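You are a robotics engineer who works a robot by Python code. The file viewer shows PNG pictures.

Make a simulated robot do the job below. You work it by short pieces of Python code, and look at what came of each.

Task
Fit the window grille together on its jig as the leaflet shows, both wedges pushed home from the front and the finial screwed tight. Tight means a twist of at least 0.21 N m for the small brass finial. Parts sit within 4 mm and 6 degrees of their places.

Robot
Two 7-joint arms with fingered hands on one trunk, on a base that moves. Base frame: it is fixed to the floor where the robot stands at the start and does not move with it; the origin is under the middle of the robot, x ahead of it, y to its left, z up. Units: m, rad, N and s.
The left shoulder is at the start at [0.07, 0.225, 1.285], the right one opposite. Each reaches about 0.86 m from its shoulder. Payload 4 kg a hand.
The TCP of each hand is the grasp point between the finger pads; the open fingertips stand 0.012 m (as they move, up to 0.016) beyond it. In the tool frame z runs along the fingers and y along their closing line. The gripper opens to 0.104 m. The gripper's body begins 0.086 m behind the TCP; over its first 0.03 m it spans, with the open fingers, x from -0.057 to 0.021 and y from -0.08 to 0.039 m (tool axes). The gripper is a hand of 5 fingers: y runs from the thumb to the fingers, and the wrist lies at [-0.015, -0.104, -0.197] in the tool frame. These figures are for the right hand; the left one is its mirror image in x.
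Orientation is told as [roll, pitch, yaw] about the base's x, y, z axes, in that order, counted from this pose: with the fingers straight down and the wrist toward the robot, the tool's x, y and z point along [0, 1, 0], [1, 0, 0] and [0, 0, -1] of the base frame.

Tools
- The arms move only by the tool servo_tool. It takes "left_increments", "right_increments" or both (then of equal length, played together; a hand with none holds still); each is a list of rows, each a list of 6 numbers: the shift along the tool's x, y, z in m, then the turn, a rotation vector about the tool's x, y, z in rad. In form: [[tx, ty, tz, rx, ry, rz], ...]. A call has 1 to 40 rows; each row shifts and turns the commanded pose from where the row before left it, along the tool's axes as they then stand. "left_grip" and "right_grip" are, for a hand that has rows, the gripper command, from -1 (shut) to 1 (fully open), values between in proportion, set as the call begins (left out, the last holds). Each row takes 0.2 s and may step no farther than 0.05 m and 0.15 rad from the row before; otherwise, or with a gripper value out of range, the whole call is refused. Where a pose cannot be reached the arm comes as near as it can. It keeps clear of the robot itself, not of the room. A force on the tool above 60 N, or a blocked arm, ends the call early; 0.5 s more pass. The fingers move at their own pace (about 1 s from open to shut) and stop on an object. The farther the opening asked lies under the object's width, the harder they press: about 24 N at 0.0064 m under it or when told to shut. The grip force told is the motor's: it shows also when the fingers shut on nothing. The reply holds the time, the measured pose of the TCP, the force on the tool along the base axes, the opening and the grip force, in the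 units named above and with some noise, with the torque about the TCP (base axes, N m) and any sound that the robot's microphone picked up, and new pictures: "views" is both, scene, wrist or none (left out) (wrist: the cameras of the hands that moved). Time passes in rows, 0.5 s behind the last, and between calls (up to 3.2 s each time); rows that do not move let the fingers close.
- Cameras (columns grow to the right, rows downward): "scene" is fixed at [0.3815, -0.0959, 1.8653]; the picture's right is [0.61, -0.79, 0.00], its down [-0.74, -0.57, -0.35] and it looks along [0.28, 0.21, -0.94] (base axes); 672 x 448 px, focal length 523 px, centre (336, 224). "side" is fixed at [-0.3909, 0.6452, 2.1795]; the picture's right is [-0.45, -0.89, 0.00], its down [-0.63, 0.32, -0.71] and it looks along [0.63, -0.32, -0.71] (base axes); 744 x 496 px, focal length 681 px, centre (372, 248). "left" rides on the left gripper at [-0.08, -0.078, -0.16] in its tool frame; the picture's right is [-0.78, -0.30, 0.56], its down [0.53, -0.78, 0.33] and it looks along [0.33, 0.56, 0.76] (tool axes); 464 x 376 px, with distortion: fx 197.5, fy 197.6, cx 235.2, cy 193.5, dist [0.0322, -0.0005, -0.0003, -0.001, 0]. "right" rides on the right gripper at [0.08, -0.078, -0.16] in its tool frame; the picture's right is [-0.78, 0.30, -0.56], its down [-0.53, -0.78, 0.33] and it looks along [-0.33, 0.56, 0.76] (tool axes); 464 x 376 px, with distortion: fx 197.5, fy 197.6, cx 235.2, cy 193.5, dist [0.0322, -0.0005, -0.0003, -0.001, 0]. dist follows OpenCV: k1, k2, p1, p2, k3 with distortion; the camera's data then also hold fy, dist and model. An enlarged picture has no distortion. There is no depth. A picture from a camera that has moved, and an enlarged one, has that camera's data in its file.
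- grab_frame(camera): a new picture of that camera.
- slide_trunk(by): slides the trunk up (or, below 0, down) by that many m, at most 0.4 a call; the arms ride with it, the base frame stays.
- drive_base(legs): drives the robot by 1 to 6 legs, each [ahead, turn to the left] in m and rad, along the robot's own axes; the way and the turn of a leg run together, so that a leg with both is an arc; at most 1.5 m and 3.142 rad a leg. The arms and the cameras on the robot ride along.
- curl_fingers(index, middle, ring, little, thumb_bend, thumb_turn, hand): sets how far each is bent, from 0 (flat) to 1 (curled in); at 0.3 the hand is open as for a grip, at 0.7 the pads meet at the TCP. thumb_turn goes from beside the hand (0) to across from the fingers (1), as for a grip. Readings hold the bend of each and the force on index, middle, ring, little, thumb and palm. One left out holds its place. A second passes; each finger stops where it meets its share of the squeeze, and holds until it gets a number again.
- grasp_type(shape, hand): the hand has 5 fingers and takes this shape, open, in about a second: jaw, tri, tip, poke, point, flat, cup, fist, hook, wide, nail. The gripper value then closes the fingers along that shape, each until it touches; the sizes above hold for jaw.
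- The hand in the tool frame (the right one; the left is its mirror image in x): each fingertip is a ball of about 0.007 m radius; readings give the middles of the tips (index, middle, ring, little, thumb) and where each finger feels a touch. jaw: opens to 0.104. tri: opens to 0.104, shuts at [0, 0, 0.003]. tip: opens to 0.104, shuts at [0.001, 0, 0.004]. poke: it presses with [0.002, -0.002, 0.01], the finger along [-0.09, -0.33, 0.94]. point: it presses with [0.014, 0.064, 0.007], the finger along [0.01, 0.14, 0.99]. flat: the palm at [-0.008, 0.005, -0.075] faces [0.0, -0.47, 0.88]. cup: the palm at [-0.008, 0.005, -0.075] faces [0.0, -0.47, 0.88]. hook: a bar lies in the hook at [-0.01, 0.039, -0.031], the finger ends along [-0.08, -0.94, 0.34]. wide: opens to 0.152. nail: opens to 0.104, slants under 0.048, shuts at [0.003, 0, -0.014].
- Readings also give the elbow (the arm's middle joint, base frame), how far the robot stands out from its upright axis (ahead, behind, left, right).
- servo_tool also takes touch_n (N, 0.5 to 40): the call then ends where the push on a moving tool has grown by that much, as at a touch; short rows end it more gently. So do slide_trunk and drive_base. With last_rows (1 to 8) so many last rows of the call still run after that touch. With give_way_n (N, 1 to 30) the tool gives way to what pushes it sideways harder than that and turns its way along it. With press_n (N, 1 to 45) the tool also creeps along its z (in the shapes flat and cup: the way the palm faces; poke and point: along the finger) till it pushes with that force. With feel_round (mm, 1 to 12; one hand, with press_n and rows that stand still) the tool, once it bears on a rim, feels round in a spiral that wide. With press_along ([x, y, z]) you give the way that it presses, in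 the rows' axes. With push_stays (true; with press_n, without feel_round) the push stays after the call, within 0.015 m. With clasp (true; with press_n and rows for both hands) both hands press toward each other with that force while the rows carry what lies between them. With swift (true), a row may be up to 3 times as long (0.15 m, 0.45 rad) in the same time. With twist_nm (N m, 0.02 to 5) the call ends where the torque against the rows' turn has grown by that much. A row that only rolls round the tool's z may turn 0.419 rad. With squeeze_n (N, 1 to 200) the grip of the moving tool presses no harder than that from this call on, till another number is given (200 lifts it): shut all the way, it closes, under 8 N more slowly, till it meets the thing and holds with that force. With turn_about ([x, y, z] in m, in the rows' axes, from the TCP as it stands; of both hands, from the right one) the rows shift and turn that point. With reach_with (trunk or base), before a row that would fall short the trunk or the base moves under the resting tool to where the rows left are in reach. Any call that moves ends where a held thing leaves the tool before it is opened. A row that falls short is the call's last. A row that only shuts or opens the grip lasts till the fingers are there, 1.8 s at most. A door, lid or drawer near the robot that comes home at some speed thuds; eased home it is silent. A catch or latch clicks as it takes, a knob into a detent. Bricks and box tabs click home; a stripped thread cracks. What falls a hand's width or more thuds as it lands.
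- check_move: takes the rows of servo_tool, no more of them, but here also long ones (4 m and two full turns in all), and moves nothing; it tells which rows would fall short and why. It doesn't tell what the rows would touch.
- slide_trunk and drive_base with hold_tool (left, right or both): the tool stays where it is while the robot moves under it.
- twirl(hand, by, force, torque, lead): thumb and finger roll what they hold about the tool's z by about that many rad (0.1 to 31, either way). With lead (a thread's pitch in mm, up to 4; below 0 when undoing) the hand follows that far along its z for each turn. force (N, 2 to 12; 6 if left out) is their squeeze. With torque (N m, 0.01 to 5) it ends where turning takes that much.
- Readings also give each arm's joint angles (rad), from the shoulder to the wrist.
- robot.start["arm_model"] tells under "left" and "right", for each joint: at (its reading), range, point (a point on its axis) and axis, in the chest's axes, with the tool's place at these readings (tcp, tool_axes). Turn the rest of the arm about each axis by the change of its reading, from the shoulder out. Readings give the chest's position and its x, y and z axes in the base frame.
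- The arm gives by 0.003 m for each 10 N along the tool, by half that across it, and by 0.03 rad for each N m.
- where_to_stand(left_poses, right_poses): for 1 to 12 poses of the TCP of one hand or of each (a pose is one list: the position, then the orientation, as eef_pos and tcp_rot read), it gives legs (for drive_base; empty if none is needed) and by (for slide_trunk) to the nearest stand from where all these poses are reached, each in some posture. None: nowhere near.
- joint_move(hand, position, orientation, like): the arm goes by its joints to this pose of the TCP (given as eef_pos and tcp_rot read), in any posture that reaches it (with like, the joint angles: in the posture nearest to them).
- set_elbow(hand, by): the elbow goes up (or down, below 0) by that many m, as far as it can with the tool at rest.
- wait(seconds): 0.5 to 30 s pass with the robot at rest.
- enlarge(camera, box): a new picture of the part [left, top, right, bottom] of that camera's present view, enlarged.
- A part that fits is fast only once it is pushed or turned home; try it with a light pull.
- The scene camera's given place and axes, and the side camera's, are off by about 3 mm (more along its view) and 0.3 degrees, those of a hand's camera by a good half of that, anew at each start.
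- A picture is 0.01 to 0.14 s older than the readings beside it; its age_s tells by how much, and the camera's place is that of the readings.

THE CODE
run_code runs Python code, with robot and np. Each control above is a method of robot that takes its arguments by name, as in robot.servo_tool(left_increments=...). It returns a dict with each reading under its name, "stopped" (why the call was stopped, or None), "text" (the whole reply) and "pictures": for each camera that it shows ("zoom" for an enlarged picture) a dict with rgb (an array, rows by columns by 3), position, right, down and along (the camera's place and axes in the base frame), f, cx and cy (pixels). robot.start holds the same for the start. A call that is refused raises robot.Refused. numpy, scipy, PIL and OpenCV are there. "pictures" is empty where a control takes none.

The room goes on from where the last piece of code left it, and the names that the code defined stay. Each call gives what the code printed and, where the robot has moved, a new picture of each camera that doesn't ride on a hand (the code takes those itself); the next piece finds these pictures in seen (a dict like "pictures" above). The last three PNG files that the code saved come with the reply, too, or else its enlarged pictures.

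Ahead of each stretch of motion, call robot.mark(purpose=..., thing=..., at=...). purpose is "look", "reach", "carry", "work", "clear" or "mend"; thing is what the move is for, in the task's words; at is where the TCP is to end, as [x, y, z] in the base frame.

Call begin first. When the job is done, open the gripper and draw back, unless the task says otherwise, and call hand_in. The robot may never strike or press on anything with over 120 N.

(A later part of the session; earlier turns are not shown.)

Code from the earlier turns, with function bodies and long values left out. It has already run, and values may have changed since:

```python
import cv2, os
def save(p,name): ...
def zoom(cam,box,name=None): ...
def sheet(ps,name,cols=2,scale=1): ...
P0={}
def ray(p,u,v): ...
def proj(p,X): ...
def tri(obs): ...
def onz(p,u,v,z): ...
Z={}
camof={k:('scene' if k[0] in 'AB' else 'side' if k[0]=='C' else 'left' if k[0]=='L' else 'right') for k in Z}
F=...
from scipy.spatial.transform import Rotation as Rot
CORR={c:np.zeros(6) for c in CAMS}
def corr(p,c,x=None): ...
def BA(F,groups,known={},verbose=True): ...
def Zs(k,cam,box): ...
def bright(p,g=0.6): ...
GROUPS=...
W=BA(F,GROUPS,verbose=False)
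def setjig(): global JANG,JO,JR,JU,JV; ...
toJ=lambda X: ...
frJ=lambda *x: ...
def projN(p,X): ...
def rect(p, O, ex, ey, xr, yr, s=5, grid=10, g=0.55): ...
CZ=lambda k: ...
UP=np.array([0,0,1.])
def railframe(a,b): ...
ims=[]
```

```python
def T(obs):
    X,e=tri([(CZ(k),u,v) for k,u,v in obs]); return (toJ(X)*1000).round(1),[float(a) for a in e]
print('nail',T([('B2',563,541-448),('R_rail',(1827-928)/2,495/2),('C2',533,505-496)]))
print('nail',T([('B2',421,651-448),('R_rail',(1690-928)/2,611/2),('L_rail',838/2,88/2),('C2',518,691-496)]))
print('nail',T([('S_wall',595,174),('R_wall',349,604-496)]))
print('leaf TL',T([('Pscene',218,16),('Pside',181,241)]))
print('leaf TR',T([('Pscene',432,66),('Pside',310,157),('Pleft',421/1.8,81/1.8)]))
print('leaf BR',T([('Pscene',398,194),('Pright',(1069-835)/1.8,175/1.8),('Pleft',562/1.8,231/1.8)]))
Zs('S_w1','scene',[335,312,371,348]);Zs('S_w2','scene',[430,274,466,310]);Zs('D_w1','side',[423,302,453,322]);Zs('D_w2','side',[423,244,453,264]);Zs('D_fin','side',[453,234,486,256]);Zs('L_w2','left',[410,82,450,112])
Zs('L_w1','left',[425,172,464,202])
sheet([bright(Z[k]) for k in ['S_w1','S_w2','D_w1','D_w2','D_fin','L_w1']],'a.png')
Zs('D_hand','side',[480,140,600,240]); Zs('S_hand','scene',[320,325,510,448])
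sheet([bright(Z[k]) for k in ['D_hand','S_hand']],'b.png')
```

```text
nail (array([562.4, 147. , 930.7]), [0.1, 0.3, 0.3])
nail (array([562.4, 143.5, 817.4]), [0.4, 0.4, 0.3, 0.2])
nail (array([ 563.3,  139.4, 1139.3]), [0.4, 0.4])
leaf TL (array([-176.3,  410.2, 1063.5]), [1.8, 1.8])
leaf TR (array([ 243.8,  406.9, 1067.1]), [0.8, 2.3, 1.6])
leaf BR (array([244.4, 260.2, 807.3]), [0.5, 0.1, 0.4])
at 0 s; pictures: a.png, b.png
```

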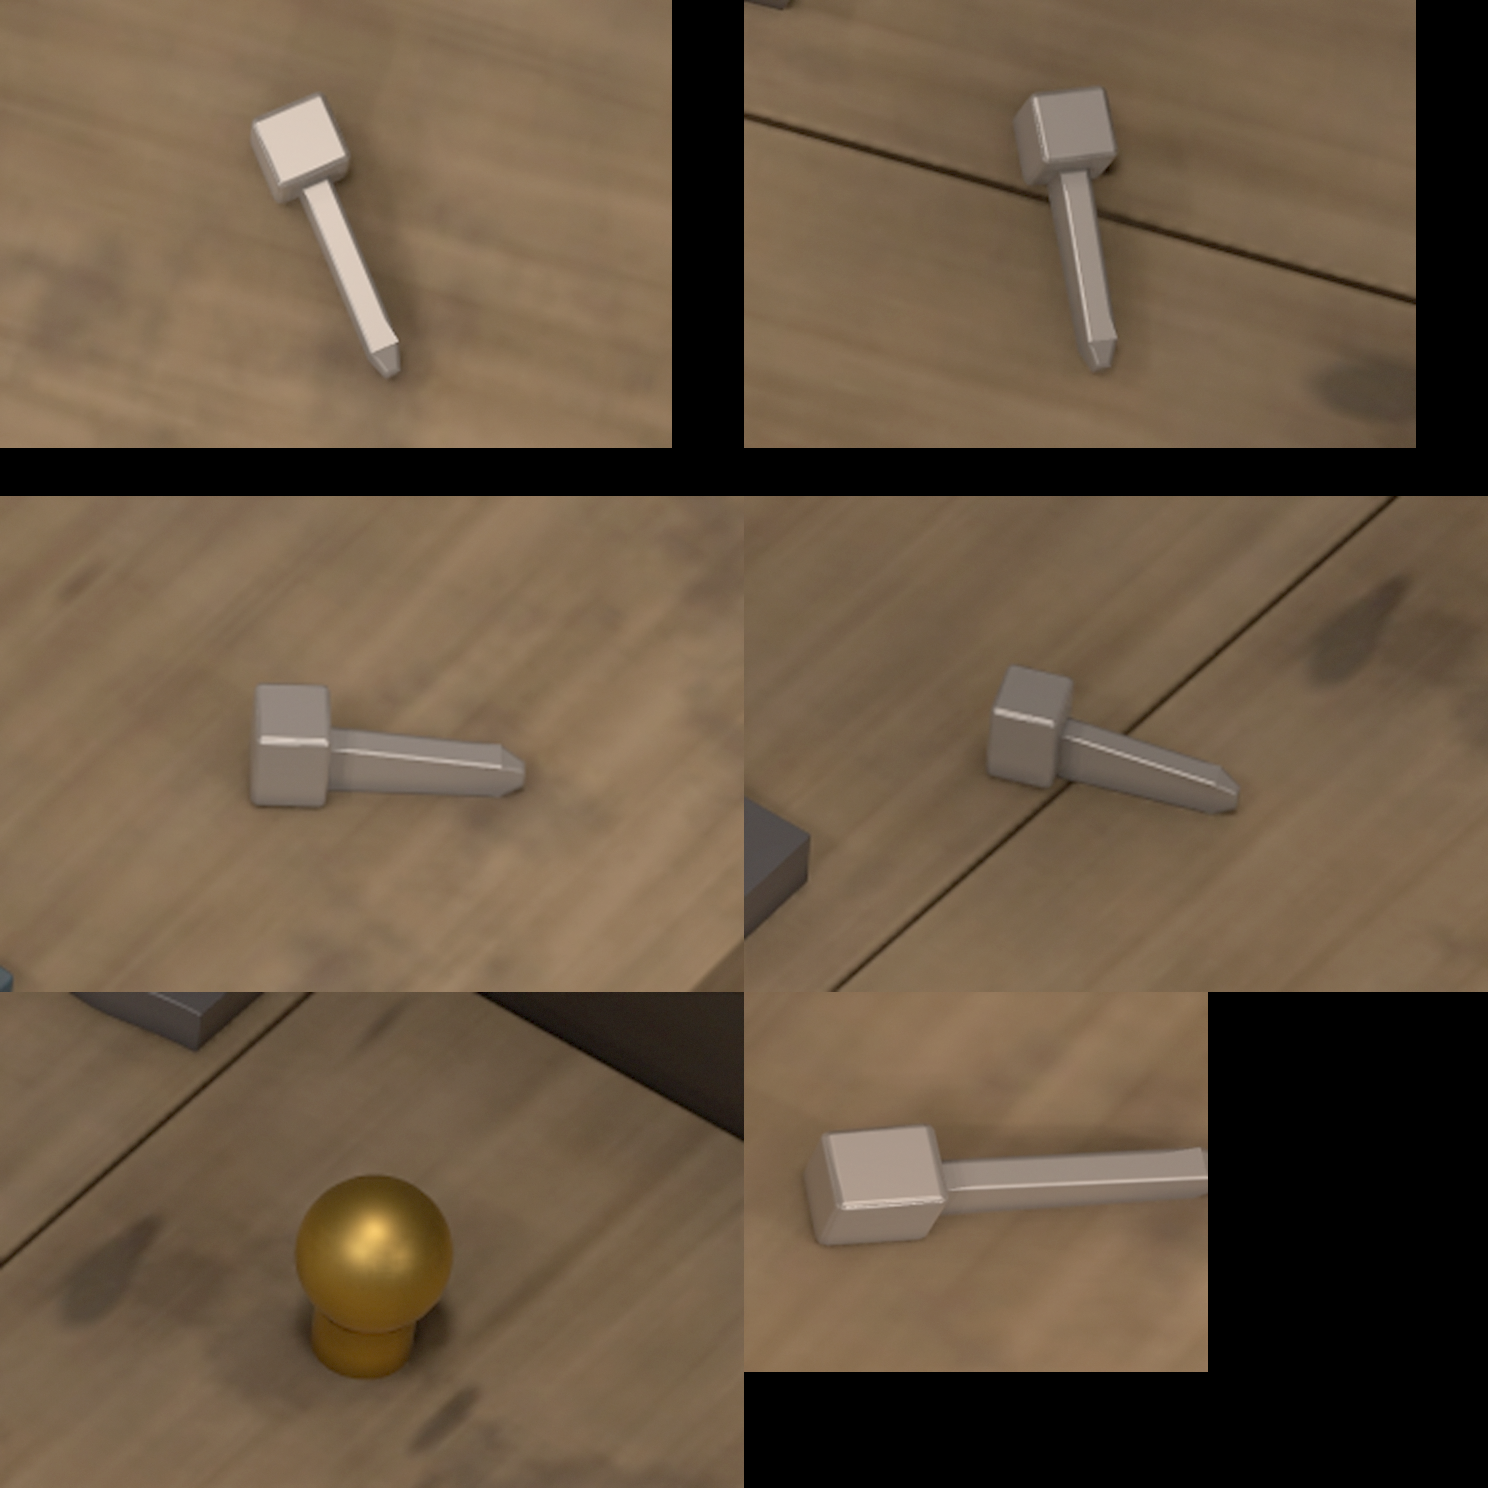

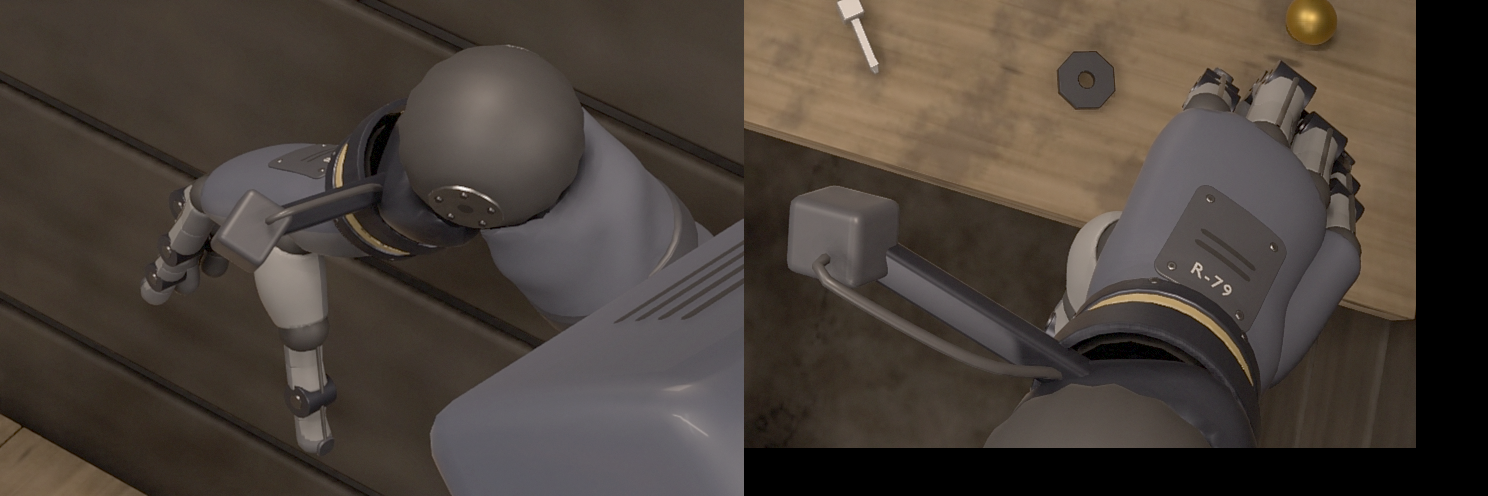

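```python
Zs('S_gr','scene',[0,110,210,330]); Zs('D_gr','side',[60,320,360,496]); Zs('L_gr','left',[60,260,330,376])
sheet([bright(Z[k],.6) for k in ['S_gr','D_gr','L_gr']],'a.png')
for yaw,X in [(-66.3,(W['brN']+W['brF'])/2),(-68,W['mrC']),(-52.8,W['trC'])]:
    r=robot.where_to_stand(right_poses=[[X[0],X[1],0.812,0,0,float(np.radians(yaw))]]); print(r['text'])
```

```text
legs: [[0.0, 0.321], [0.2372, 0.0], [0.0, -0.059]]
by: -0.1
legs: [[0.3, 0.0]]
by: -0.1
legs: [[0.375, 0.0]]
by: -0.1
at 0 s; pictures: scene, side, a.png
```

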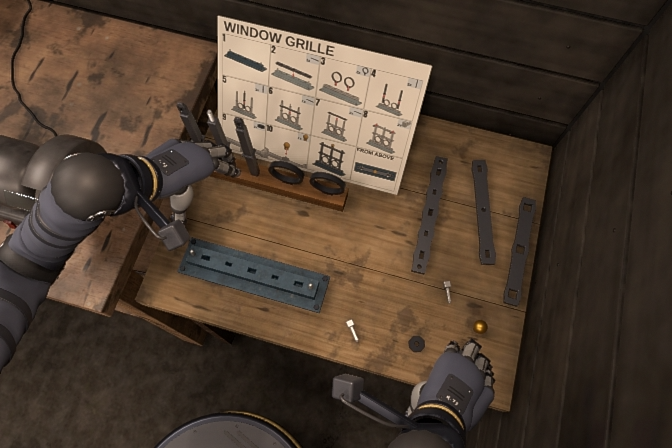

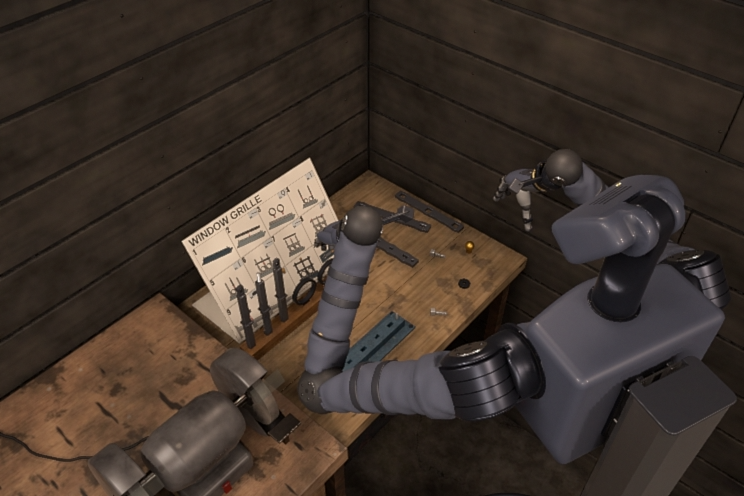

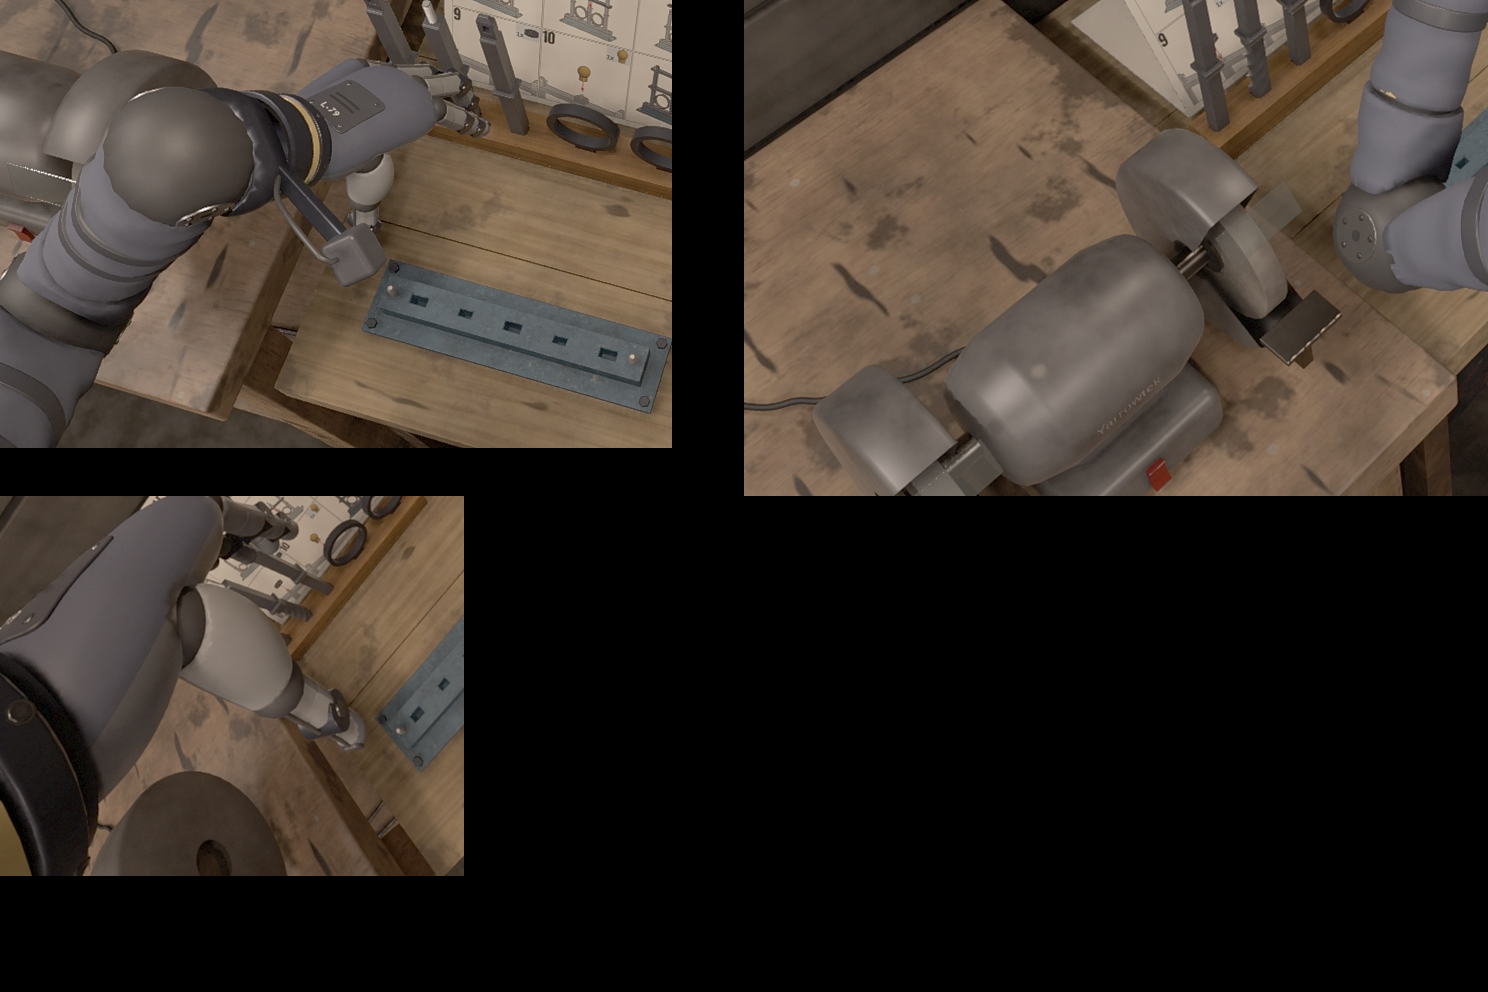

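```python
print('benchcorner',T([('S_gr',209,411),('D_gr',1455-744,377)]))
print('guard front-left edge',T([('S_gr',43,152),('D_gr',1210-744,231)]))
print('switch',T([('S_gr',20,232),('D_gr',1159-744,474)]))
print('hub',T([('L_gr',212,860-496),('D_gr',1235-744,235)]))
AM=robot.start['arm_model']
def fk(h,q,full=False):
    m=AM[h]; R=np.eye(3); t=np.zeros(3); pts=[];axs=[]
    for i in range(7):
        a=np.array(m['axis'][i]); a=a/np.linalg.norm(a); p=np.array(m['point'][i])
        pts.append(R@p+t); axs.append(R@a)
        Ri=Rot.from_rotvec(a*(q[i]-m['at'][i])).as_matrix()
        t=R@(p-Ri@p)+t; R=R@Ri
    P=R@np.array(m['tcp'])+t; M=R@np.array(m['tool_axes']).T
    return (P,M,np.array(pts),np.array(axs)) if full else (P,M)
R0=np.array([[0,1,0],[1,0,0],[0,0,-1.]]).T
def Rrpy(r,p,y): return Rot.from_euler('xyz',[r,p,y]).as_matrix()@R0
def rpy(M): return Rot.from_matrix(M@R0.T).as_euler('xyz')
Rz=lambda a: Rot.from_rotvec([0,0,a]).as_matrix()
def ik(h,P,M,q0,it=60,qn=None,kn=0.0):
    q=np.array(q0,float); lo,hi=np.array(AM[h]['range']).T
    for k in range(it):
        p,m,pts,axs=fk(h,q,True)
        e=np.r_[P-p,0.3*Rot.from_matrix(M@m.T).as_rotvec()]
        J=np.r_[np.cross(axs,p-pts).T,0.3*axs.T]
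        free=np.ones(7,bool)
        for _ in range(3):
            Jf=J*free; Ji=Jf.T@np.linalg.inv(Jf@Jf.T+1e-4*np.eye(6)); dq=Ji@e
            if qn is not None and k<it-10: dq+=kn*(np.eye(7)-Ji@Jf)@((qn-q)*free)
            bad=((q>=hi-1e-6)&(dq>0))|((q<=lo+1e-6)&(dq<0))
            if not bad.any(): break
            free&=~bad
        dq*=min(1,0.3/max(1e-9,np.abs(dq).max())); q=np.clip(q+dq,lo,hi)
        if np.linalg.norm(e)<1e-4 and qn is None: break
    return q,np.linalg.norm(e)
for h in ['left','right']:
    print(h,fk(h,AM[h]['at'],True)[2])
r=robot.check_move(right_increments=[[0.1,0.1,0.1,0,0,0.5]]); print(r)
```

```text
benchcorner (array([-235.2, -164.1,  874.8]), [0.2, 0.2])
guard front-left edge (array([-349.8,  -23.6, 1085.5]), [0.5, 0.5])
switch (array([-464. ,  -59.9,  911.4]), [0.4, 0.4])
hub (array([-307.2,   16.6,  995.3]), [5.0, 5.0])
left [[ 0.0698  0.155   0.0001]
 [ 0.0698  0.225   0.0001]
 [ 0.1278  0.2804 -0.0578]
 [ 0.2791  0.4054 -0.1814]
 [ 0.3324  0.3635 -0.1062]
 [ 0.4066  0.2596  0.0615]
 [ 0.4396  0.2596  0.0176]]
right [[ 0.0698 -0.155   0.0001]
 [ 0.0698 -0.225   0.0001]
 [ 0.1335 -0.2748 -0.057 ]
 [ 0.2976 -0.3825 -0.1805]
 [ 0.3427 -0.3228 -0.1123]
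 [ 0.3976 -0.1887  0.0408]
 [ 0.4307 -0.1888 -0.0032]]
{'stopped': None, 'text': 'every row is in reach\nright fingertips at the last pose, as now bent (base frame): [[0.656, -0.096, 1.026], [0.649, -0.112, 1.025], [0.641, -0.127, 1.029], [0.632, -0.139, 1.048], [0.55, -0.046, 1.027]]', 'every row is in reach': '', 'right fingertips at the last pose, as now bent (base frame)': [[0.656, -0.096, 1.026], [0.649, -0.112, 1.025], [0.641, -0.127, 1.029], [0.632, -0.139, 1.048], [0.55, -0.046, 1.027]], 'pictures': {}}
at 0 s; pictures: scene, side
```

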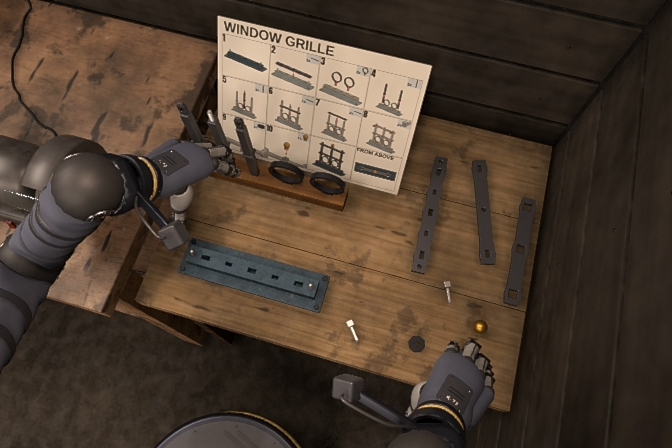

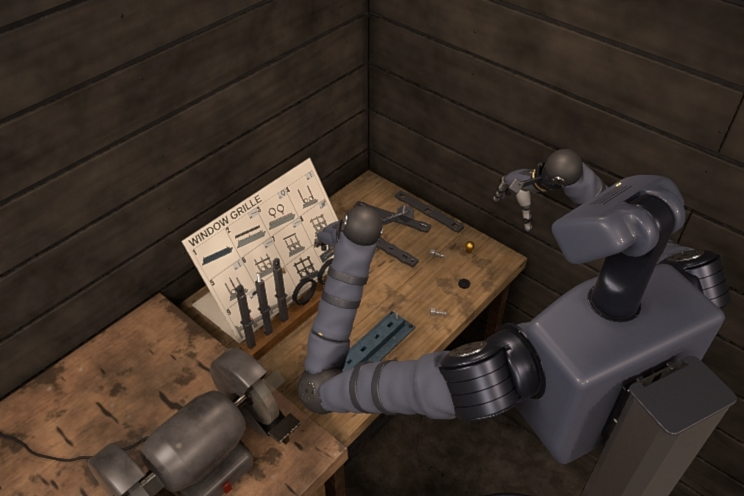

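```python
JY=JANG+np.pi/2   # base yaw of "away"
def RJ(phi,tx=0,ty=0):
    # tool orientation: yaw phi (deg) in jig axes, then tilts about tool x, y (deg)
    return Rrpy(0,0,JY+np.radians(phi))@Rot.from_rotvec([np.radians(tx),0,0]).as_matrix()@Rot.from_rotvec([0,np.radians(ty),0]).as_matrix()
def chestT(u,v,psi,sz):
    c=frJ(u,v,sz); return c,Rz(JY+np.radians(psi))
def swivel_scan(h,P,M,ch,seed):
    c,Rc=ch; Pl=Rc.T@(P-c); Ml=Rc.T@M
    q,e=ik(h,Pl,Ml,seed,it=120)
    if e>1e-3: return None,e
    lo,hi=np.array(AM[h]['range']).T; out=[q]
    for sg in (1,-1):
        qq=q.copy(); prev=None
        for k in range(40):
            p,m,pts,axs=fk(h,qq,True); J=np.r_[np.cross(axs,p-pts).T,axs.T]
            n=np.linalg.svd(J)[2][-1]
            n=n*(sg*np.sign(n[2]) if prev is None else np.sign(n@prev)); prev=n
            q2=qq+0.12*n
            if (q2<lo).any() or (q2>hi).any(): break
            qq,e=ik(h,Pl,Ml,q2,it=5); out.append(qq)
    return out,0
poses=[('brPick',(.322,.235,.813),-88),('brPlace',(0,0,.845),0),('ring1',(.0095,.21,.91),0),('ring2',(.099,.21,.91),0),('ringP',(-.05,0,.92),0),('ringP',(.05,0,.95),0),
('bar1',(-.174,.21,1.035),0),('bar1up',(-.174,.21,1.08),0),('bar1P',(-.1,0,1.045),0),('bar3Pup',(.1,0,1.09),0),('mrPick',(.523,.19,.813),-90),('trPick',(.432,.273,.813),-75),('mrUp',(.03,0,1.09),0),('mrDn',(.03,0,.95),0),
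('w1',(.22,-.044,.813),-55),('w2',(.39,.088,.813),-70),('wR',(.1,-.05,1.05),90),('wL',(-.1,-.05,1.05),90),('wash',(.357,-.045,.81),0),('fin',(.469,.019,.83),-30),('finP',(0,0,1.10),30)]
def test(u,v,psi,sz):
    ch=chestT(u,v,psi,sz); print('stand',u,v,psi,sz)
    for n,p,phi in poses:
        out,e=swivel_scan('right',frJ(p),RJ(phi),ch,[.7,.5,-.3,1.6,0.3,-1.3,.5+np.radians(phi)*0])
        if out is None: print('  ',n,'FAIL',round(e,3)); continue
        E=np.array([toJ(ch[0]+ch[1]@fk('right',q,True)[2][3]) for q in out]); 
        ok=(E[:,0]<.48)&(E[:,0]>u+.1)
        i=np.argmin(E[:,2]+10*~ok)
        print('  ',n,'n',len(out),'ok',ok.sum(),'lowest elbow',E[i].round(2),'q',out[i].round(2))
test(.039,-.40,0,1.285)
```

```text
stand 0.039 -0.4 0 1.285
   brPick n 46 ok 46 lowest elbow [ 0.24 -0.09  1.06] q [ 0.76 -0.06 -0.07  0.72 -0.64 -1.53  1.67]
   brPlace n 37 ok 36 lowest elbow [ 0.24 -0.3   0.96] q [ 0.06 -0.02 -0.86  1.86 -0.45 -1.47  0.81]
   ring1 n 32 ok 31 lowest elbow [ 0.16 -0.16  1.02] q [ 0.52 -0.28 -0.41  1.33 -0.32 -1.34  0.47]
   ring2 n 34 ok 34 lowest elbow [ 0.22 -0.17  1.  ] q [ 0.46 -0.13 -0.32  1.51 -0.18 -1.37  0.34]
   ringP n 35 ok 32 lowest elbow [ 0.19 -0.26  0.97] q [ 0.17 -0.19 -0.92  1.88 -0.49 -1.7   0.77]
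   ringP n 42 ok 41 lowest elbow [ 0.22 -0.29  0.96] q [ 0.06 -0.09 -0.71  2.18 -0.43 -1.74  0.51]
   bar1 n 3 ok 0 lowest elbow [ 0.12 -0.04  1.24] q [ 1.41 -0.4  -1.49  0.76  0.76 -1.32  1.24]
   bar1up n 6 ok 0 lowest elbow [ 0.12 -0.04  1.26] q [ 1.46 -0.4  -1.38  0.78  0.74 -1.4   1.19]
   bar1P FAIL 0.006
   bar3Pup n 24 ok 24 lowest elbow [ 0.41 -0.05  1.2 ] q [ 1.25  0.5  -1.27  2.4   0.8  -1.97  1.6 ]
   mrPick n 61 ok 61 lowest elbow [ 0.33 -0.12  1.04] q [ 0.64  0.18  0.24  0.89 -0.63 -1.37  1.34]
   trPick n 57 ok 57 lowest elbow [ 0.3  -0.07  1.09] q [ 0.87  0.09  0.11  0.51 -0.67 -1.18  1.37]
   mrUp n 24 ok 23 lowest elbow [ 0.33 -0.02  1.21] q [ 1.32  0.27 -1.36  2.24  0.8  -2.    1.71]
   mrDn n 41 ok 40 lowest elbow [ 0.23 -0.28  0.96] q [ 0.12 -0.07 -0.78  2.14 -0.42 -1.78  0.6 ]
   w1 n 37 ok 37 lowest elbow [ 0.29 -0.39  0.96] q [-0.23  0.1  -0.48  2.04 -0.67 -1.68  1.34]
   w2 n 41 ok 26 lowest elbow [ 0.27 -0.27  0.96] q [ 0.13  0.    0.1   1.66 -0.59 -1.49  1.08]
   wR n 36 ok 20 lowest elbow [ 0.34 -0.17  1.01] q [ 0.46  0.27 -0.39  2.28  1.15 -1.95 -0.43]
   wL n 42 ok 41 lowest elbow [ 0.15 -0.18  1.01] q [ 0.46 -0.31 -0.67  1.94  0.57 -1.94 -0.47]
   wash n 49 ok 17 lowest elbow [ 0.21 -0.41  0.97] q [-0.3  -0.21  0.53  2.12  0.33 -1.21 -0.6 ]
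   fin n 51 ok 20 lowest elbow [ 0.26 -0.33  0.95] q [-0.05 -0.04  0.58  1.94  0.04 -1.23 -0.06]
   finP n 38 ok 38 lowest elbow [ 0.29 -0.07  1.08] q [ 0.87  0.12 -0.91  2.23  0.53 -2.    0.79]
at 0 s; pictures: none, as the robot has not moved
```

```python
posesL=[('ring1',(.0095,.21,.91),0),('ring2',(.099,.21,.91),0),('ringP',(-.05,0,.92),0),('ringP',(.05,0,.92),0),
('bar1',(-.174,.21,1.035),0),('bar1up',(-.174,.21,1.08),0),('bar3',(-.064,.21,1.08),0),('bar1P',(-.1,0,1.045),0),('bar1P',(-.1,0,1.09),0),('bar3Pup',(.1,0,1.09),0),('bar3P',(.1,0,1.045),0),('bar2Pup',(0,0,1.09),0)]
def test2(h,poses,u,v,psi,sz):
    ch=chestT(u,v,psi,sz); print(h,'stand',u,v,psi,sz)
    for n,p,phi in poses:
        out=None
        for seed in ([.7,.5,-.3,1.6,0.3,-1.3,.5],[1.2,.5,-1.2,2.,0.8,-1.7,1.3]):
            out,e=swivel_scan(h,frJ(p),RJ(phi),ch,seed)
            if out: break
        if out is None: print('  ',n,'FAIL',round(e,3)); continue
        E=np.array([toJ(ch[0]+ch[1]@fk(h,q,True)[2][3]) for q in out]); 
        sg=1 if h=='right' else -1
        ok=(sg*(E[:,0]-u)>.12)
        if not ok.any(): print(n,'none'); continue
        i=np.argmin(E[:,2]+10*~ok); j=np.argmax(sg*E[:,0])
        print('  ',n,'n',len(out),'lowest',E[i].round(2),'outmost',E[j].round(2),'q',out[i].round(2))
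test2('left',posesL,.07,-.39,0,1.33)
test2('right',[p for p in poses if p[0][:3] not in('rin','bar')],.07,-.39,0,1.33)
```

```text
left stand 0.07 -0.39 0 1.33
   ring1 n 34 lowest [-0.11 -0.18  1.04] outmost [-0.27 -0.04  1.19] q [ 0.39 -0.13 -0.32  1.46 -0.21 -1.26  0.35]
   ring2 n 31 lowest [-0.07 -0.16  1.05] outmost [-0.19 -0.03  1.18] q [ 0.48 -0.23 -0.48  1.28 -0.3  -1.25  0.55]
   ringP n 40 lowest [-0.18 -0.37  1.  ] outmost [-0.37 -0.14  1.16] q [-0.2   0.11 -0.4   2.24 -0.23 -1.41  0.39]
   ringP n 38 lowest [-0.16 -0.31  1.  ] outmost [-0.28 -0.1   1.12] q [-0.03  0.06 -0.74  2.08 -0.4  -1.52  0.66]
   bar1 n 42 lowest [-0.16 -0.14  1.05] outmost [-0.41 -0.11  1.29] q [ 0.5   0.01  0.09  1.76  0.03 -1.62 -0.09]
   bar1up n 42 lowest [-0.16 -0.12  1.07] outmost [-0.41 -0.11  1.3 ] q [ 0.59  0.02  0.09  1.8   0.03 -1.74 -0.08]
   bar3 n 38 lowest [-0.12 -0.12  1.07] outmost [-0.35 -0.05  1.3 ] q [ 0.59 -0.11 -0.14  1.77 -0.12 -1.73  0.11]
   bar1P n 5 lowest [-0.24 -0.27  1.01] outmost [-0.31 -0.25  1.05] q [ 0.08  0.27 -0.31  2.51  0.06 -1.9   0.43]
   bar1P FAIL 0.011
bar3Pup none
   bar3P n 7 lowest [-0.08 -0.24  1.02] outmost [-0.11 -0.21  1.02] q [ 0.21 -0.18 -0.83  2.17 -0.47 -1.95  0.57]
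   bar2Pup n 25 lowest [-0.3  -0.07  1.17] outmost [-0.32 -0.04  1.28] q [ 0.98  0.52 -1.21  2.43  0.55 -2.    1.46]
right stand 0.07 -0.39 0 1.33
   brPick n 56 lowest [ 0.26 -0.07  1.11] outmost [ 0.32 -0.04  1.16] q [ 0.78 -0.11 -0.07  0.51 -0.68 -1.42  1.81]
   brPlace n 34 lowest [ 0.26 -0.29  1.  ] outmost [ 0.32 -0.12  1.07] q [ 0.07 -0.05 -0.94  1.69 -0.49 -1.37  0.94]
   mrPick n 60 lowest [ 0.34 -0.12  1.07] outmost [ 0.47 -0.08  1.18] q [ 0.6   0.13  0.23  0.83 -0.68 -1.31  1.44]
   trPick n 56 lowest [ 0.32 -0.05  1.14] outmost [ 0.34 -0.04  1.17] q [ 0.9   0.06  0.    0.3  -0.66 -1.08  1.55]
mrUp none
   mrDn n 39 lowest [ 0.26 -0.28  1.  ] outmost [ 0.35 -0.08  1.11] q [ 0.08 -0.07 -0.87  2.01 -0.46 -1.66  0.72]
   w1 n 35 lowest [ 0.33 -0.37  1.  ] outmost [ 0.44 -0.16  1.08] q [-0.19  0.14 -0.63  1.89 -0.65 -1.65  1.54]
   w2 n 40 lowest [ 0.29 -0.27  1.  ] outmost [ 0.51 -0.13  1.16] q [ 0.08 -0.    0.01  1.57 -0.61 -1.43  1.23]
   wR n 43 lowest [ 0.32 -0.21  1.02] outmost [ 0.51 -0.08  1.26] q [ 0.29  0.11 -0.41  2.26  0.89 -1.97 -0.59]
   wL n 49 lowest [ 0.19 -0.18  1.05] outmost [ 0.31 -0.    1.24] q [ 0.41 -0.28 -0.78  1.86  0.53 -1.78 -0.47]
   wash n 46 lowest [ 0.24 -0.43  1.02] outmost [ 0.59 -0.25  1.2 ] q [-0.41 -0.18  0.39  2.03  0.3  -1.   -0.51]
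   fin n 48 lowest [ 0.27 -0.35  1.  ] outmost [ 0.6  -0.24  1.23] q [-0.13 -0.1   0.53  1.88 -0.01 -1.07 -0.01]
   finP n 43 lowest [ 0.2  -0.2   1.04] outmost [0.36 0.   1.3 ] q [ 0.36 -0.26 -0.74  2.18 -0.11 -1.99  0.2 ]
at 0 s; pictures: none, as the robot has not moved
```

```python
TH=np.radians(np.arange(-30,125,3.))
def margin(h,p,phi,u,v,psi,sz,ret=False):
    sg=1 if h=='left' else -1
    Rc=Rz(np.radians(psi+90)); c=np.array([u,v,sz]); S=c+Rc@[.07,sg*.225,0]
    M=JR.T@(RJ(phi) if np.isscalar(phi) else RJ(*phi))
    Wr=np.array(p)+M@[sg*.015,-.104,-.197]; ha=M@[0,.6,.8]
    d=Wr-S; L=np.linalg.norm(d); n=d/L
    if L>.635 or L<.2: return (-1-max(L-.635,.2-L),0) if ret else -1-max(L-.635,.2-L)
    a=(.33**2-.31**2+L*L)/(2*L); r=np.sqrt(.33**2-a*a)
    dn=-UP+n*n[2]; dn/=np.linalg.norm(dn); side=np.cross(n,dn)*sg
    E=S+a*n+r*(np.cos(TH)[:,None]*dn+np.sin(TH)[:,None]*side)
    ua=(E-S)@Rc/.33; q2=np.arcsin(sg*ua[:,1]); fa=(Wr-E)/.31; q6=np.arccos(np.clip(fa@ha,-1,1))
    m=np.minimum.reduce([q2+.3,2.0-q6,(.49-E[:,0])*4+.1,np.full(len(TH),min((.635-L)*10,(L-.2)*4)),(np.radians(85)-TH),
        np.where(E[:,2]<1.19,np.maximum(E[:,0]+.24,-.16-E[:,1])*4+.1,9)])
    i=np.argmax(m-0.001*TH)
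    return (m[i],np.degrees(TH[i]).round(),E[i].round(2),round(L,2)) if ret else m[i]
low=[p for p in poses if p[0] in('brPick','mrPick','trPick','w1','w2','wash','fin')]
rack=[p for p in poses if p[0][:3] in('rin','bar')]+[('bar1Pup',(-.1,0,1.09),0)]
top=[p for p in poses if p[0] in('brPlace','mrUp','mrDn','wR','wL','finP')]
for plan in ['R','L']:
  for fixed in [True,False]:
    best=[]
    for u in np.arange(0,.13,.03):
      for v in np.arange(-.52,-.36,.02):
        for psi in np.arange(0,41,10):
          mm=[]
          for sz in [1.2,1.25,1.3,1.35,1.42]:
            mm.append([min(margin('right',p,f,u,v,psi,sz) for n,p,f in low),min(margin('right',p,f,u,v,psi,sz) for n,p,f in top),min(margin('right' if plan=='R' else 'left',p,f,u,v,psi,sz) for n,p,f in rack)])
          mm=np.array(mm)
          if fixed: best.append((mm.min(1).max().round(2),u.round(2),v.round(2),psi,mm.min(1).argmax()))
          else: best.append((mm.max(0).min().round(2),u.round(2),v.round(2),psi,tuple(mm.argmax(0))))
    best.sort(reverse=True); print(plan,fixed); 
    for b in best[:6]: print('  ',[np.round(x,2).tolist() for x in b])
```

```text
R True
   [0.12, 0.12, -0.4, 30, 4]
   [0.12, 0.09, -0.36, 20, 4]
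   [0.1, 0.12, -0.38, 30, 4]
   [0.1, 0.09, -0.4, 30, 4]
   [0.09, 0.12, -0.42, 40, 4]
   [0.09, 0.12, -0.46, 30, 3]
R False
   [0.24, 0.06, -0.52, 40, [0, 4, 4]]
   [0.24, 0.03, -0.48, 20, [0, 4, 4]]
   [0.24, 0.03, -0.5, 30, [0, 4, 4]]
   [0.23, 0.06, -0.5, 30, [0, 4, 4]]
   [0.23, 0.03, -0.46, 20, [0, 4, 4]]
   [0.23, 0.03, -0.52, 40, [0, 4, 4]]
L True
   [0.1, 0.12, -0.4, 10, 3]
   [0.1, 0.09, -0.4, 10, 3]
   [0.07, 0.12, -0.38, 10, 3]
   [0.07, 0.12, -0.4, 0, 1]
   [0.07, 0.12, -0.42, 10, 2]
   [0.07, 0.12, -0.44, 10, 1]
L False
   [0.24, 0.09, -0.4, 0, [1, 4, 4]]
   [0.22, 0.06, -0.4, 0, [1, 4, 4]]
   [0.2, 0.12, -0.42, 10, [1, 4, 2]]
   [0.2, 0.06, -0.38, 0, [1, 4, 4]]
   [0.19, 0.12, -0.44, 10, [1, 4, 2]]
   [0.19, 0.06, -0.42, 0, [0, 4, 4]]
at 0 s; pictures: none, as the robot has not moved
```

```python
rack=[('ring1',(.0095,.21,.91),0),('ring2',(.099,.21,.91),0),('ringP',(-.05,0,.92),0),('ringP',(.05,0,.92),0),
('bar1',(-.174,.21,1.015),0),('bar1up',(-.174,.21,1.07),0),('bar1P',(-.1,0,1.024),0),('bar1Pup',(-.1,0,1.08),0),('bar3Pup',(.1,0,1.08),0),('bar3P',(.1,0,1.024),0),('bar2Pup',(0,0,1.14),0)]
def arc(L,t):
    x=L*np.sin(t)/t; y=L*(1-np.cos(t))/t; return toJ([x,y,0])[:2]
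for L in [.05,.07,.09,.11]:
  for psi in [10,15,20,25,30]:
    t=JY+np.radians(psi); u,v=arc(L,t)
    ml=[min(margin('right',p,f,u,v,psi,sz) for n,p,f in low) for sz in [1.2,1.24,1.285]]
    print(L,psi,round(u,3),round(v,3),np.round(ml,2),round(min(margin('right',p,f,u,v,psi,1.42) for n,p,f in top),2),round(min(margin('right',p,f,u,v,psi,1.42) for n,p,f in rack),2))
psi=20;u,v=arc(.09,JY+np.radians(psi))
for n,p,f in low: print(n,margin('right',p,f,u,v,psi,1.23,True))
for n,p,f in rack+top: print(n,margin('right',p,f,u,v,psi,1.42,True))
```

```text
0.05 10 0.016 -0.498 [-1.02 -1.04 -1.05] 0.38 -1.03
0.05 15 0.014 -0.498 [-1.01 -1.02 -1.04] 0.35 -1.01
0.05 20 0.012 -0.498 [ 0.03 -1.01 -1.03] 0.33 0.15
0.05 25 0.01 -0.498 [ 0.14  0.01 -1.02] 0.33 0.23
0.05 30 0.008 -0.499 [ 0.23  0.09 -1.01] 0.33 0.22
0.07 10 0.018 -0.478 [-1.01 -1.02 -1.04] 0.34 -1.01
0.07 15 0.015 -0.478 [ 0.09 -1.   -1.02] 0.33 0.08
0.07 20 0.012 -0.478 [ 0.22  0.08 -1.01] 0.31 0.21
0.07 25 0.009 -0.479 [0.28 0.18 0.  ] 0.3 0.19
0.07 30 0.006 -0.479 [0.28 0.26 0.08] 0.28 0.18
0.09 10 0.02 -0.458 [ 0.14  0.   -1.02] 0.31 -0.07
0.09 15 0.017 -0.458 [ 0.26  0.14 -1.  ] 0.29 0.16
0.09 20 0.013 -0.459 [0.27 0.26 0.07] 0.28 0.17
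0.09 25 0.009 -0.459 [0.27 0.35 0.17] 0.3 0.17
0.09 30 0.005 -0.46 [0.23 0.35 0.24] 0.22 0.15
0.11 10 0.022 -0.439 [0.24 0.19 0.01] 0.28 0.01
0.11 15 0.018 -0.439 [0.25 0.32 0.14] 0.27 0.17
0.11 20 0.013 -0.439 [0.27 0.34 0.25] 0.28 0.15
0.11 25 0.008 -0.44 [0.22 0.34 0.33] 0.24 0.12
0.11 30 0.004 -0.441 [0.18 0.31 0.39] 0.17 0.09
brPick (np.float64(0.47457426376721706), np.float64(-12.0), array([ 0.18, -0.09,  0.99]), np.float64(0.58))
mrPick (np.float64(0.5412802280799156), np.float64(-30.0), array([ 0.23, -0.07,  1.01]), np.float64(0.58))
trPick (np.float64(0.29520949406648067), np.float64(-30.0), array([ 0.21, -0.05,  1.03]), np.float64(0.61))
w1 (np.float64(0.32566906827196185), np.float64(3.0), array([ 0.24, -0.39,  0.91]), np.float64(0.3))
w2 (np.float64(0.4624188366371405), np.float64(3.0), array([ 0.23, -0.25,  0.91]), np.float64(0.43))
wash (np.float64(0.509394889159082), np.float64(42.0), array([ 0.32, -0.45,  0.96]), np.float64(0.33))
fin (np.float64(0.6729768224502196), np.float64(33.0), array([ 0.35, -0.36,  0.94]), np.float64(0.39))
ring1 (np.float64(0.6423752511652487), np.float64(48.0), array([ 0.24, -0.11,  1.17]), np.float64(0.55))
ring2 (np.float64(0.7352296929609973), np.float64(42.0), array([ 0.29, -0.15,  1.15]), np.float64(0.53))
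ringP (np.float64(0.6072402255930918), np.float64(36.0), array([ 0.26, -0.19,  1.12]), np.float64(0.44))
ringP (np.float64(0.7370999985711423), np.float64(33.0), array([ 0.33, -0.26,  1.12]), np.float64(0.39))
bar1 (np.float64(0.33047441242854875), np.float64(66.0), array([ 0.11, -0.04,  1.27]), np.float64(0.59))
bar1up (np.float64(0.3695362607445183), np.float64(63.0), array([ 0.12, -0.03,  1.28]), np.float64(0.57))
bar1P (np.float64(0.34145870129812517), np.float64(18.0), array([ 0.18, -0.21,  1.11]), np.float64(0.41))
bar1Pup (np.float64(0.23237666970511306), np.float64(69.0), array([ 0.22, -0.03,  1.26]), np.float64(0.38))
bar3Pup (np.float64(0.27828832341394083), np.float64(0.0), array([ 0.21, -0.33,  1.09]), np.float64(0.27))
bar3P (np.float64(0.41207991007641387), np.float64(9.0), array([ 0.26, -0.35,  1.1 ]), np.float64(0.3))
bar2Pup (np.float64(0.17453292519943298), np.float64(75.0), array([ 0.31, -0.03,  1.3 ]), np.float64(0.29))
brPlace (np.float64(0.6981317007977319), np.float64(45.0), array([ 0.3 , -0.2 ,  1.13]), np.float64(0.47))
mrUp (np.float64(0.2808274214166353), np.float64(3.0), array([ 0.2 , -0.29,  1.09]), np.float64(0.29))
mrDn (np.float64(0.6527704080918573), np.float64(27.0), array([ 0.31, -0.26,  1.11]), np.float64(0.38))
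wR (np.float64(0.5201950846073187), np.float64(42.0), array([ 0.38, -0.27,  1.15]), np.float64(0.33))
wL (np.float64(0.7357260200994173), np.float64(42.0), array([ 0.28, -0.14,  1.16]), np.float64(0.38))
finP (np.float64(0.38604381788803477), np.float64(24.0), array([ 0.28, -0.22,  1.11]), np.float64(0.3))
at 0 s; pictures: none, as the robot has not moved
```

```python
from scipy.spatial.transform import Slerp
from scipy.interpolate import CubicSpline, PchipInterpolator
LAST=robot.start
def upd(r):
    global LAST
    if 'right_eef_pos' in r or 'left_eef_pos' in r:
        LAST={**LAST,**r}
    return r
def pose(h='right',r=None):
    r=r or LAST; return np.array(r[h+'_eef_pos'],float),Rrpy(*r[h+'_tcp_rot'])
def path(P0_,M0_,wps,v=0.04,w=0.12,n=None,ease=True):
    Ps=[P0_]+[np.array(p,float) for p,m in wps]; Ms=[M0_]
    for p,m in wps: Ms.append(Ms[-1] if m is None else m)
    c=[0]
    for i in range(1,len(Ps)):
        c.append(c[-1]+max(np.linalg.norm(Ps[i]-Ps[i-1])/v,np.linalg.norm(Rot.from_matrix(Ms[i-1].T@Ms[i]).as_rotvec())/w,1e-3))
    c=np.array(c); N=n or int(np.ceil(c[-1]))+(2 if ease else 0)
    wt=np.ones(N)
    if ease and N>=4: wt[0]=wt[-1]=.3; wt[1]=wt[-2]=.7
    s=np.clip(np.cumsum(wt)/wt.sum()*c[-1],0,c[-1])
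    Pp=PchipInterpolator(c,np.array([toJ(p) for p in Ps]))(s); Pp=np.array([frJ(p) for p in Pp])
    Mm=Slerp(c,Rot.from_matrix(Ms))(s).as_matrix()
    return Pp,Mm
def rows_of(P0_,M0_,Pp,Mm):
    rows=[];P,M=P0_,M0_
    for p,m in zip(Pp,Mm):
        rows.append([float(x) for x in np.r_[M.T@(p-P),Rot.from_matrix(M.T@m).as_rotvec()]]); P,M=p,m
    return rows
def plan(wps,h='right',**k):
    P,M=pose(h)
    for extra in range(0,12):
        Pp,Mm=path(P,M,wps,**k); rows=rows_of(P,M,Pp,Mm); a=np.array(rows)
        if np.linalg.norm(a[:,:3],axis=1).max()<.0495 and np.linalg.norm(a[:,3:],axis=1).max()<.149: break
        k['n']=len(rows)+1
    return rows
def show(r=None,h='right'):
    r=r or LAST
    P,M=pose(h,r); e=np.degrees(Rot.from_matrix(JR.T@M@(JR.T@RJ(0)).T).as_euler('zyx'))
    print('t',r.get('t'),'stopped',r.get('stopped'),'| TCP',(toJ(P)*1000).round(1),'phi,rv,ru',e.round(2),'| F(J)',(JR.T@np.array(r[h+'_wrist_force'])).round(1),'T(J)',(JR.T@np.array(r[h+'_ft_torque'])).round(2),
      '| w',r[h+'_width'],'gf',r[h+'_grip_force'],'ff',r[h+'_finger forces'])
    print('   elbow',toJ(r[h+'_elbow']).round(3),'q',r[h+'_joint angles'],'chest z',r['chest position'][2])
    ex=[l for l in r['text'].split('\n') if not l.startswith(('left_','right_','t:','chest','stands out','robot x','trunk travel'))]
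    if ex: print('   ',ex)
gv=lambda w: float(np.clip(w/0.052-1,-1,1))
rl=plan([([.31,.26,.965],Rrpy(0,0,np.radians(-65)))],'left')
rr=plan([([.55,-.17,1.09],Rrpy(0,0,np.radians(-60)))],'right',n=len(rl))
print(len(rl),len(rr))
print(robot.check_move(left_increments=rl,right_increments=rr)['text'])
cB,eB,nB=railframe('brN','brF')
robot.mark(purpose='reach',thing='bottom rail',at=[float(cB[0]),float(cB[1]),0.819])
r=upd(robot.servo_tool(left_increments=rl,right_increments=rr,right_grip=gv(.056)))
show(r,'left');show(r); print(r['text'])
```

```text
12 12
every row is in reach
left fingertips at the last pose, as now bent (base frame): [[0.329, 0.205, 0.964], [0.345, 0.211, 0.963], [0.36, 0.217, 0.967], [0.373, 0.226, 0.986], [0.285, 0.313, 0.965]]
right fingertips at the last pose, as now bent (base frame): [[0.585, -0.218, 1.087], [0.571, -0.227, 1.086], [0.556, -0.236, 1.09], [0.542, -0.241, 1.109], [0.521, -0.12, 1.088]]
t 1.6 stopped stopped in row 6 (right hand): the arm was blocked; the commanded pose is now the measured one | TCP [ -53.2  -34.  1094.7] phi,rv,ru [-40.97  -0.11   0.13] | F(J) [-0.5  0.1  0.3] T(J) [ 0.   -0.02  0.02] | w 0.1037 gf 0.0 ff [0.0, 0.1, 0.0, 0.0, 0.0, 0.0]
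   elbow [-0.369 -0.197  1.117] q [0.487, 0.913, -0.223, 2.309, 0.998, -1.625, 0.445] chest z 1.2856
    ["left joints allow a turn about the tool's z of: [3.665, -2.094]", "right joints allow a turn about the tool's z of: [1.92, -4.189]", 'the right forearm leant on something, up to 20 N', 'stops so far: 1', 'stopped in row 6 (right hand): the arm was blocked; the commanded pose is now the measured one']
t 1.6 stopped stopped in row 6 (right hand): the arm was blocked; the commanded pose is now the measured one | TCP [ 362.8 -130.8 1115.7] phi,rv,ru [-39.42   0.03  -0.49] | F(J) [-0.5  0.6  0.4] T(J) [-0.02  0.01 -0.01] | w 0.0554 gf 0.1 ff [0.0, 0.0, 0.0, 0.0, 0.0, 0.0]
   elbow [ 0.502 -0.402  1.157] q [1.03, 0.611, -0.831, 2.108, 0.635, -2.012, 1.22] chest z 1.2856
    ["left joints allow a turn about the tool's z of: [3.665, -2.094]", "right joints allow a turn about the tool's z of: [1.92, -4.189]", 'the right forearm leant on something, up to 20 N', 'stops so far: 1', 'stopped in row 6 (right hand): the arm was blocked; the commanded pose is now the measured one']
t: 1.6
left_eef_pos: [0.4522, 0.2502, 1.0947]
left_tcp_rot: [0.0, -0.003, -0.335]
left_wrist_force: [-0.1, 0.5, 0.3]
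left_ft_torque: [-0.02, -0.01, 0.02]
left_width: 0.1037
left_grip_force: 0.0
left_shape: jaw
left_bend: [0.3, 0.3, 0.3, 0.3, 0.3, 0.97]
left_finger forces: [0.0, 0.1, 0.0, 0.0, 0.0, 0.0]
left_fingertips: [[-0.006, 0.0576, 0.0028], [0.0115, 0.059, 0.0043], [0.0283, 0.0599, 0.0], [0.0431, 0.0565, -0.0184], [-0.0012, -0.0593, 0.0023]]
left_joint angles: [0.487, 0.913, -0.223, 2.309, 0.998, -1.625, 0.445]
left_elbow: [0.1842, 0.4829, 1.1167]
right_eef_pos: [0.5167, -0.1721, 1.1157]
right_tcp_rot: [-0.005, 0.007, -0.308]
right_wrist_force: [0.4, 0.7, 0.4]
right_ft_torque: [0.0, 0.02, -0.01]
right_width: 0.0554
right_grip_force: 0.1
right_shape: jaw
right_bend: [0.49, 0.48, 0.48, 0.48, 0.49, 1.0]
right_finger forces: [0.0, 0.0, 0.0, 0.0, 0.0, 0.0]
right_fingertips: [[0.0057, 0.0353, 0.0047], [-0.0108, 0.0352, 0.004], [-0.0283, 0.0361, 0.0003], [-0.0427, 0.038, -0.0134], [0.0002, -0.0359, 0.0031]]
right_joint angles: [1.03, 0.611, -0.831, 2.108, 0.635, -2.012, 1.22]
right_elbow: [0.3166, -0.4021, 1.1572]
left joints allow a turn about the tool's z of: [3.665, -2.094]
right joints allow a turn about the tool's z of: [1.92, -4.189]
the right forearm leant on something, up to 20 N
trunk travel left (down, up): [-0.781, 0.159]
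robot x, y, heading: [0.0012, 0.0032, 0.003]
stands out: [0.581, 0.27, 0.565, 0.479]
chest position: [-0.0001, 0.0, 1.2856]
chest axes: [[1.0, -0.0002, -0.0005], [0.0002, 1.0, -0.0005], [0.0005, 0.0005, 1.0]]
stops so far: 1
stopped in row 6 (right hand): the arm was blocked; the commanded pose is now the measured one
at 2 s; pictures: scene, side
```

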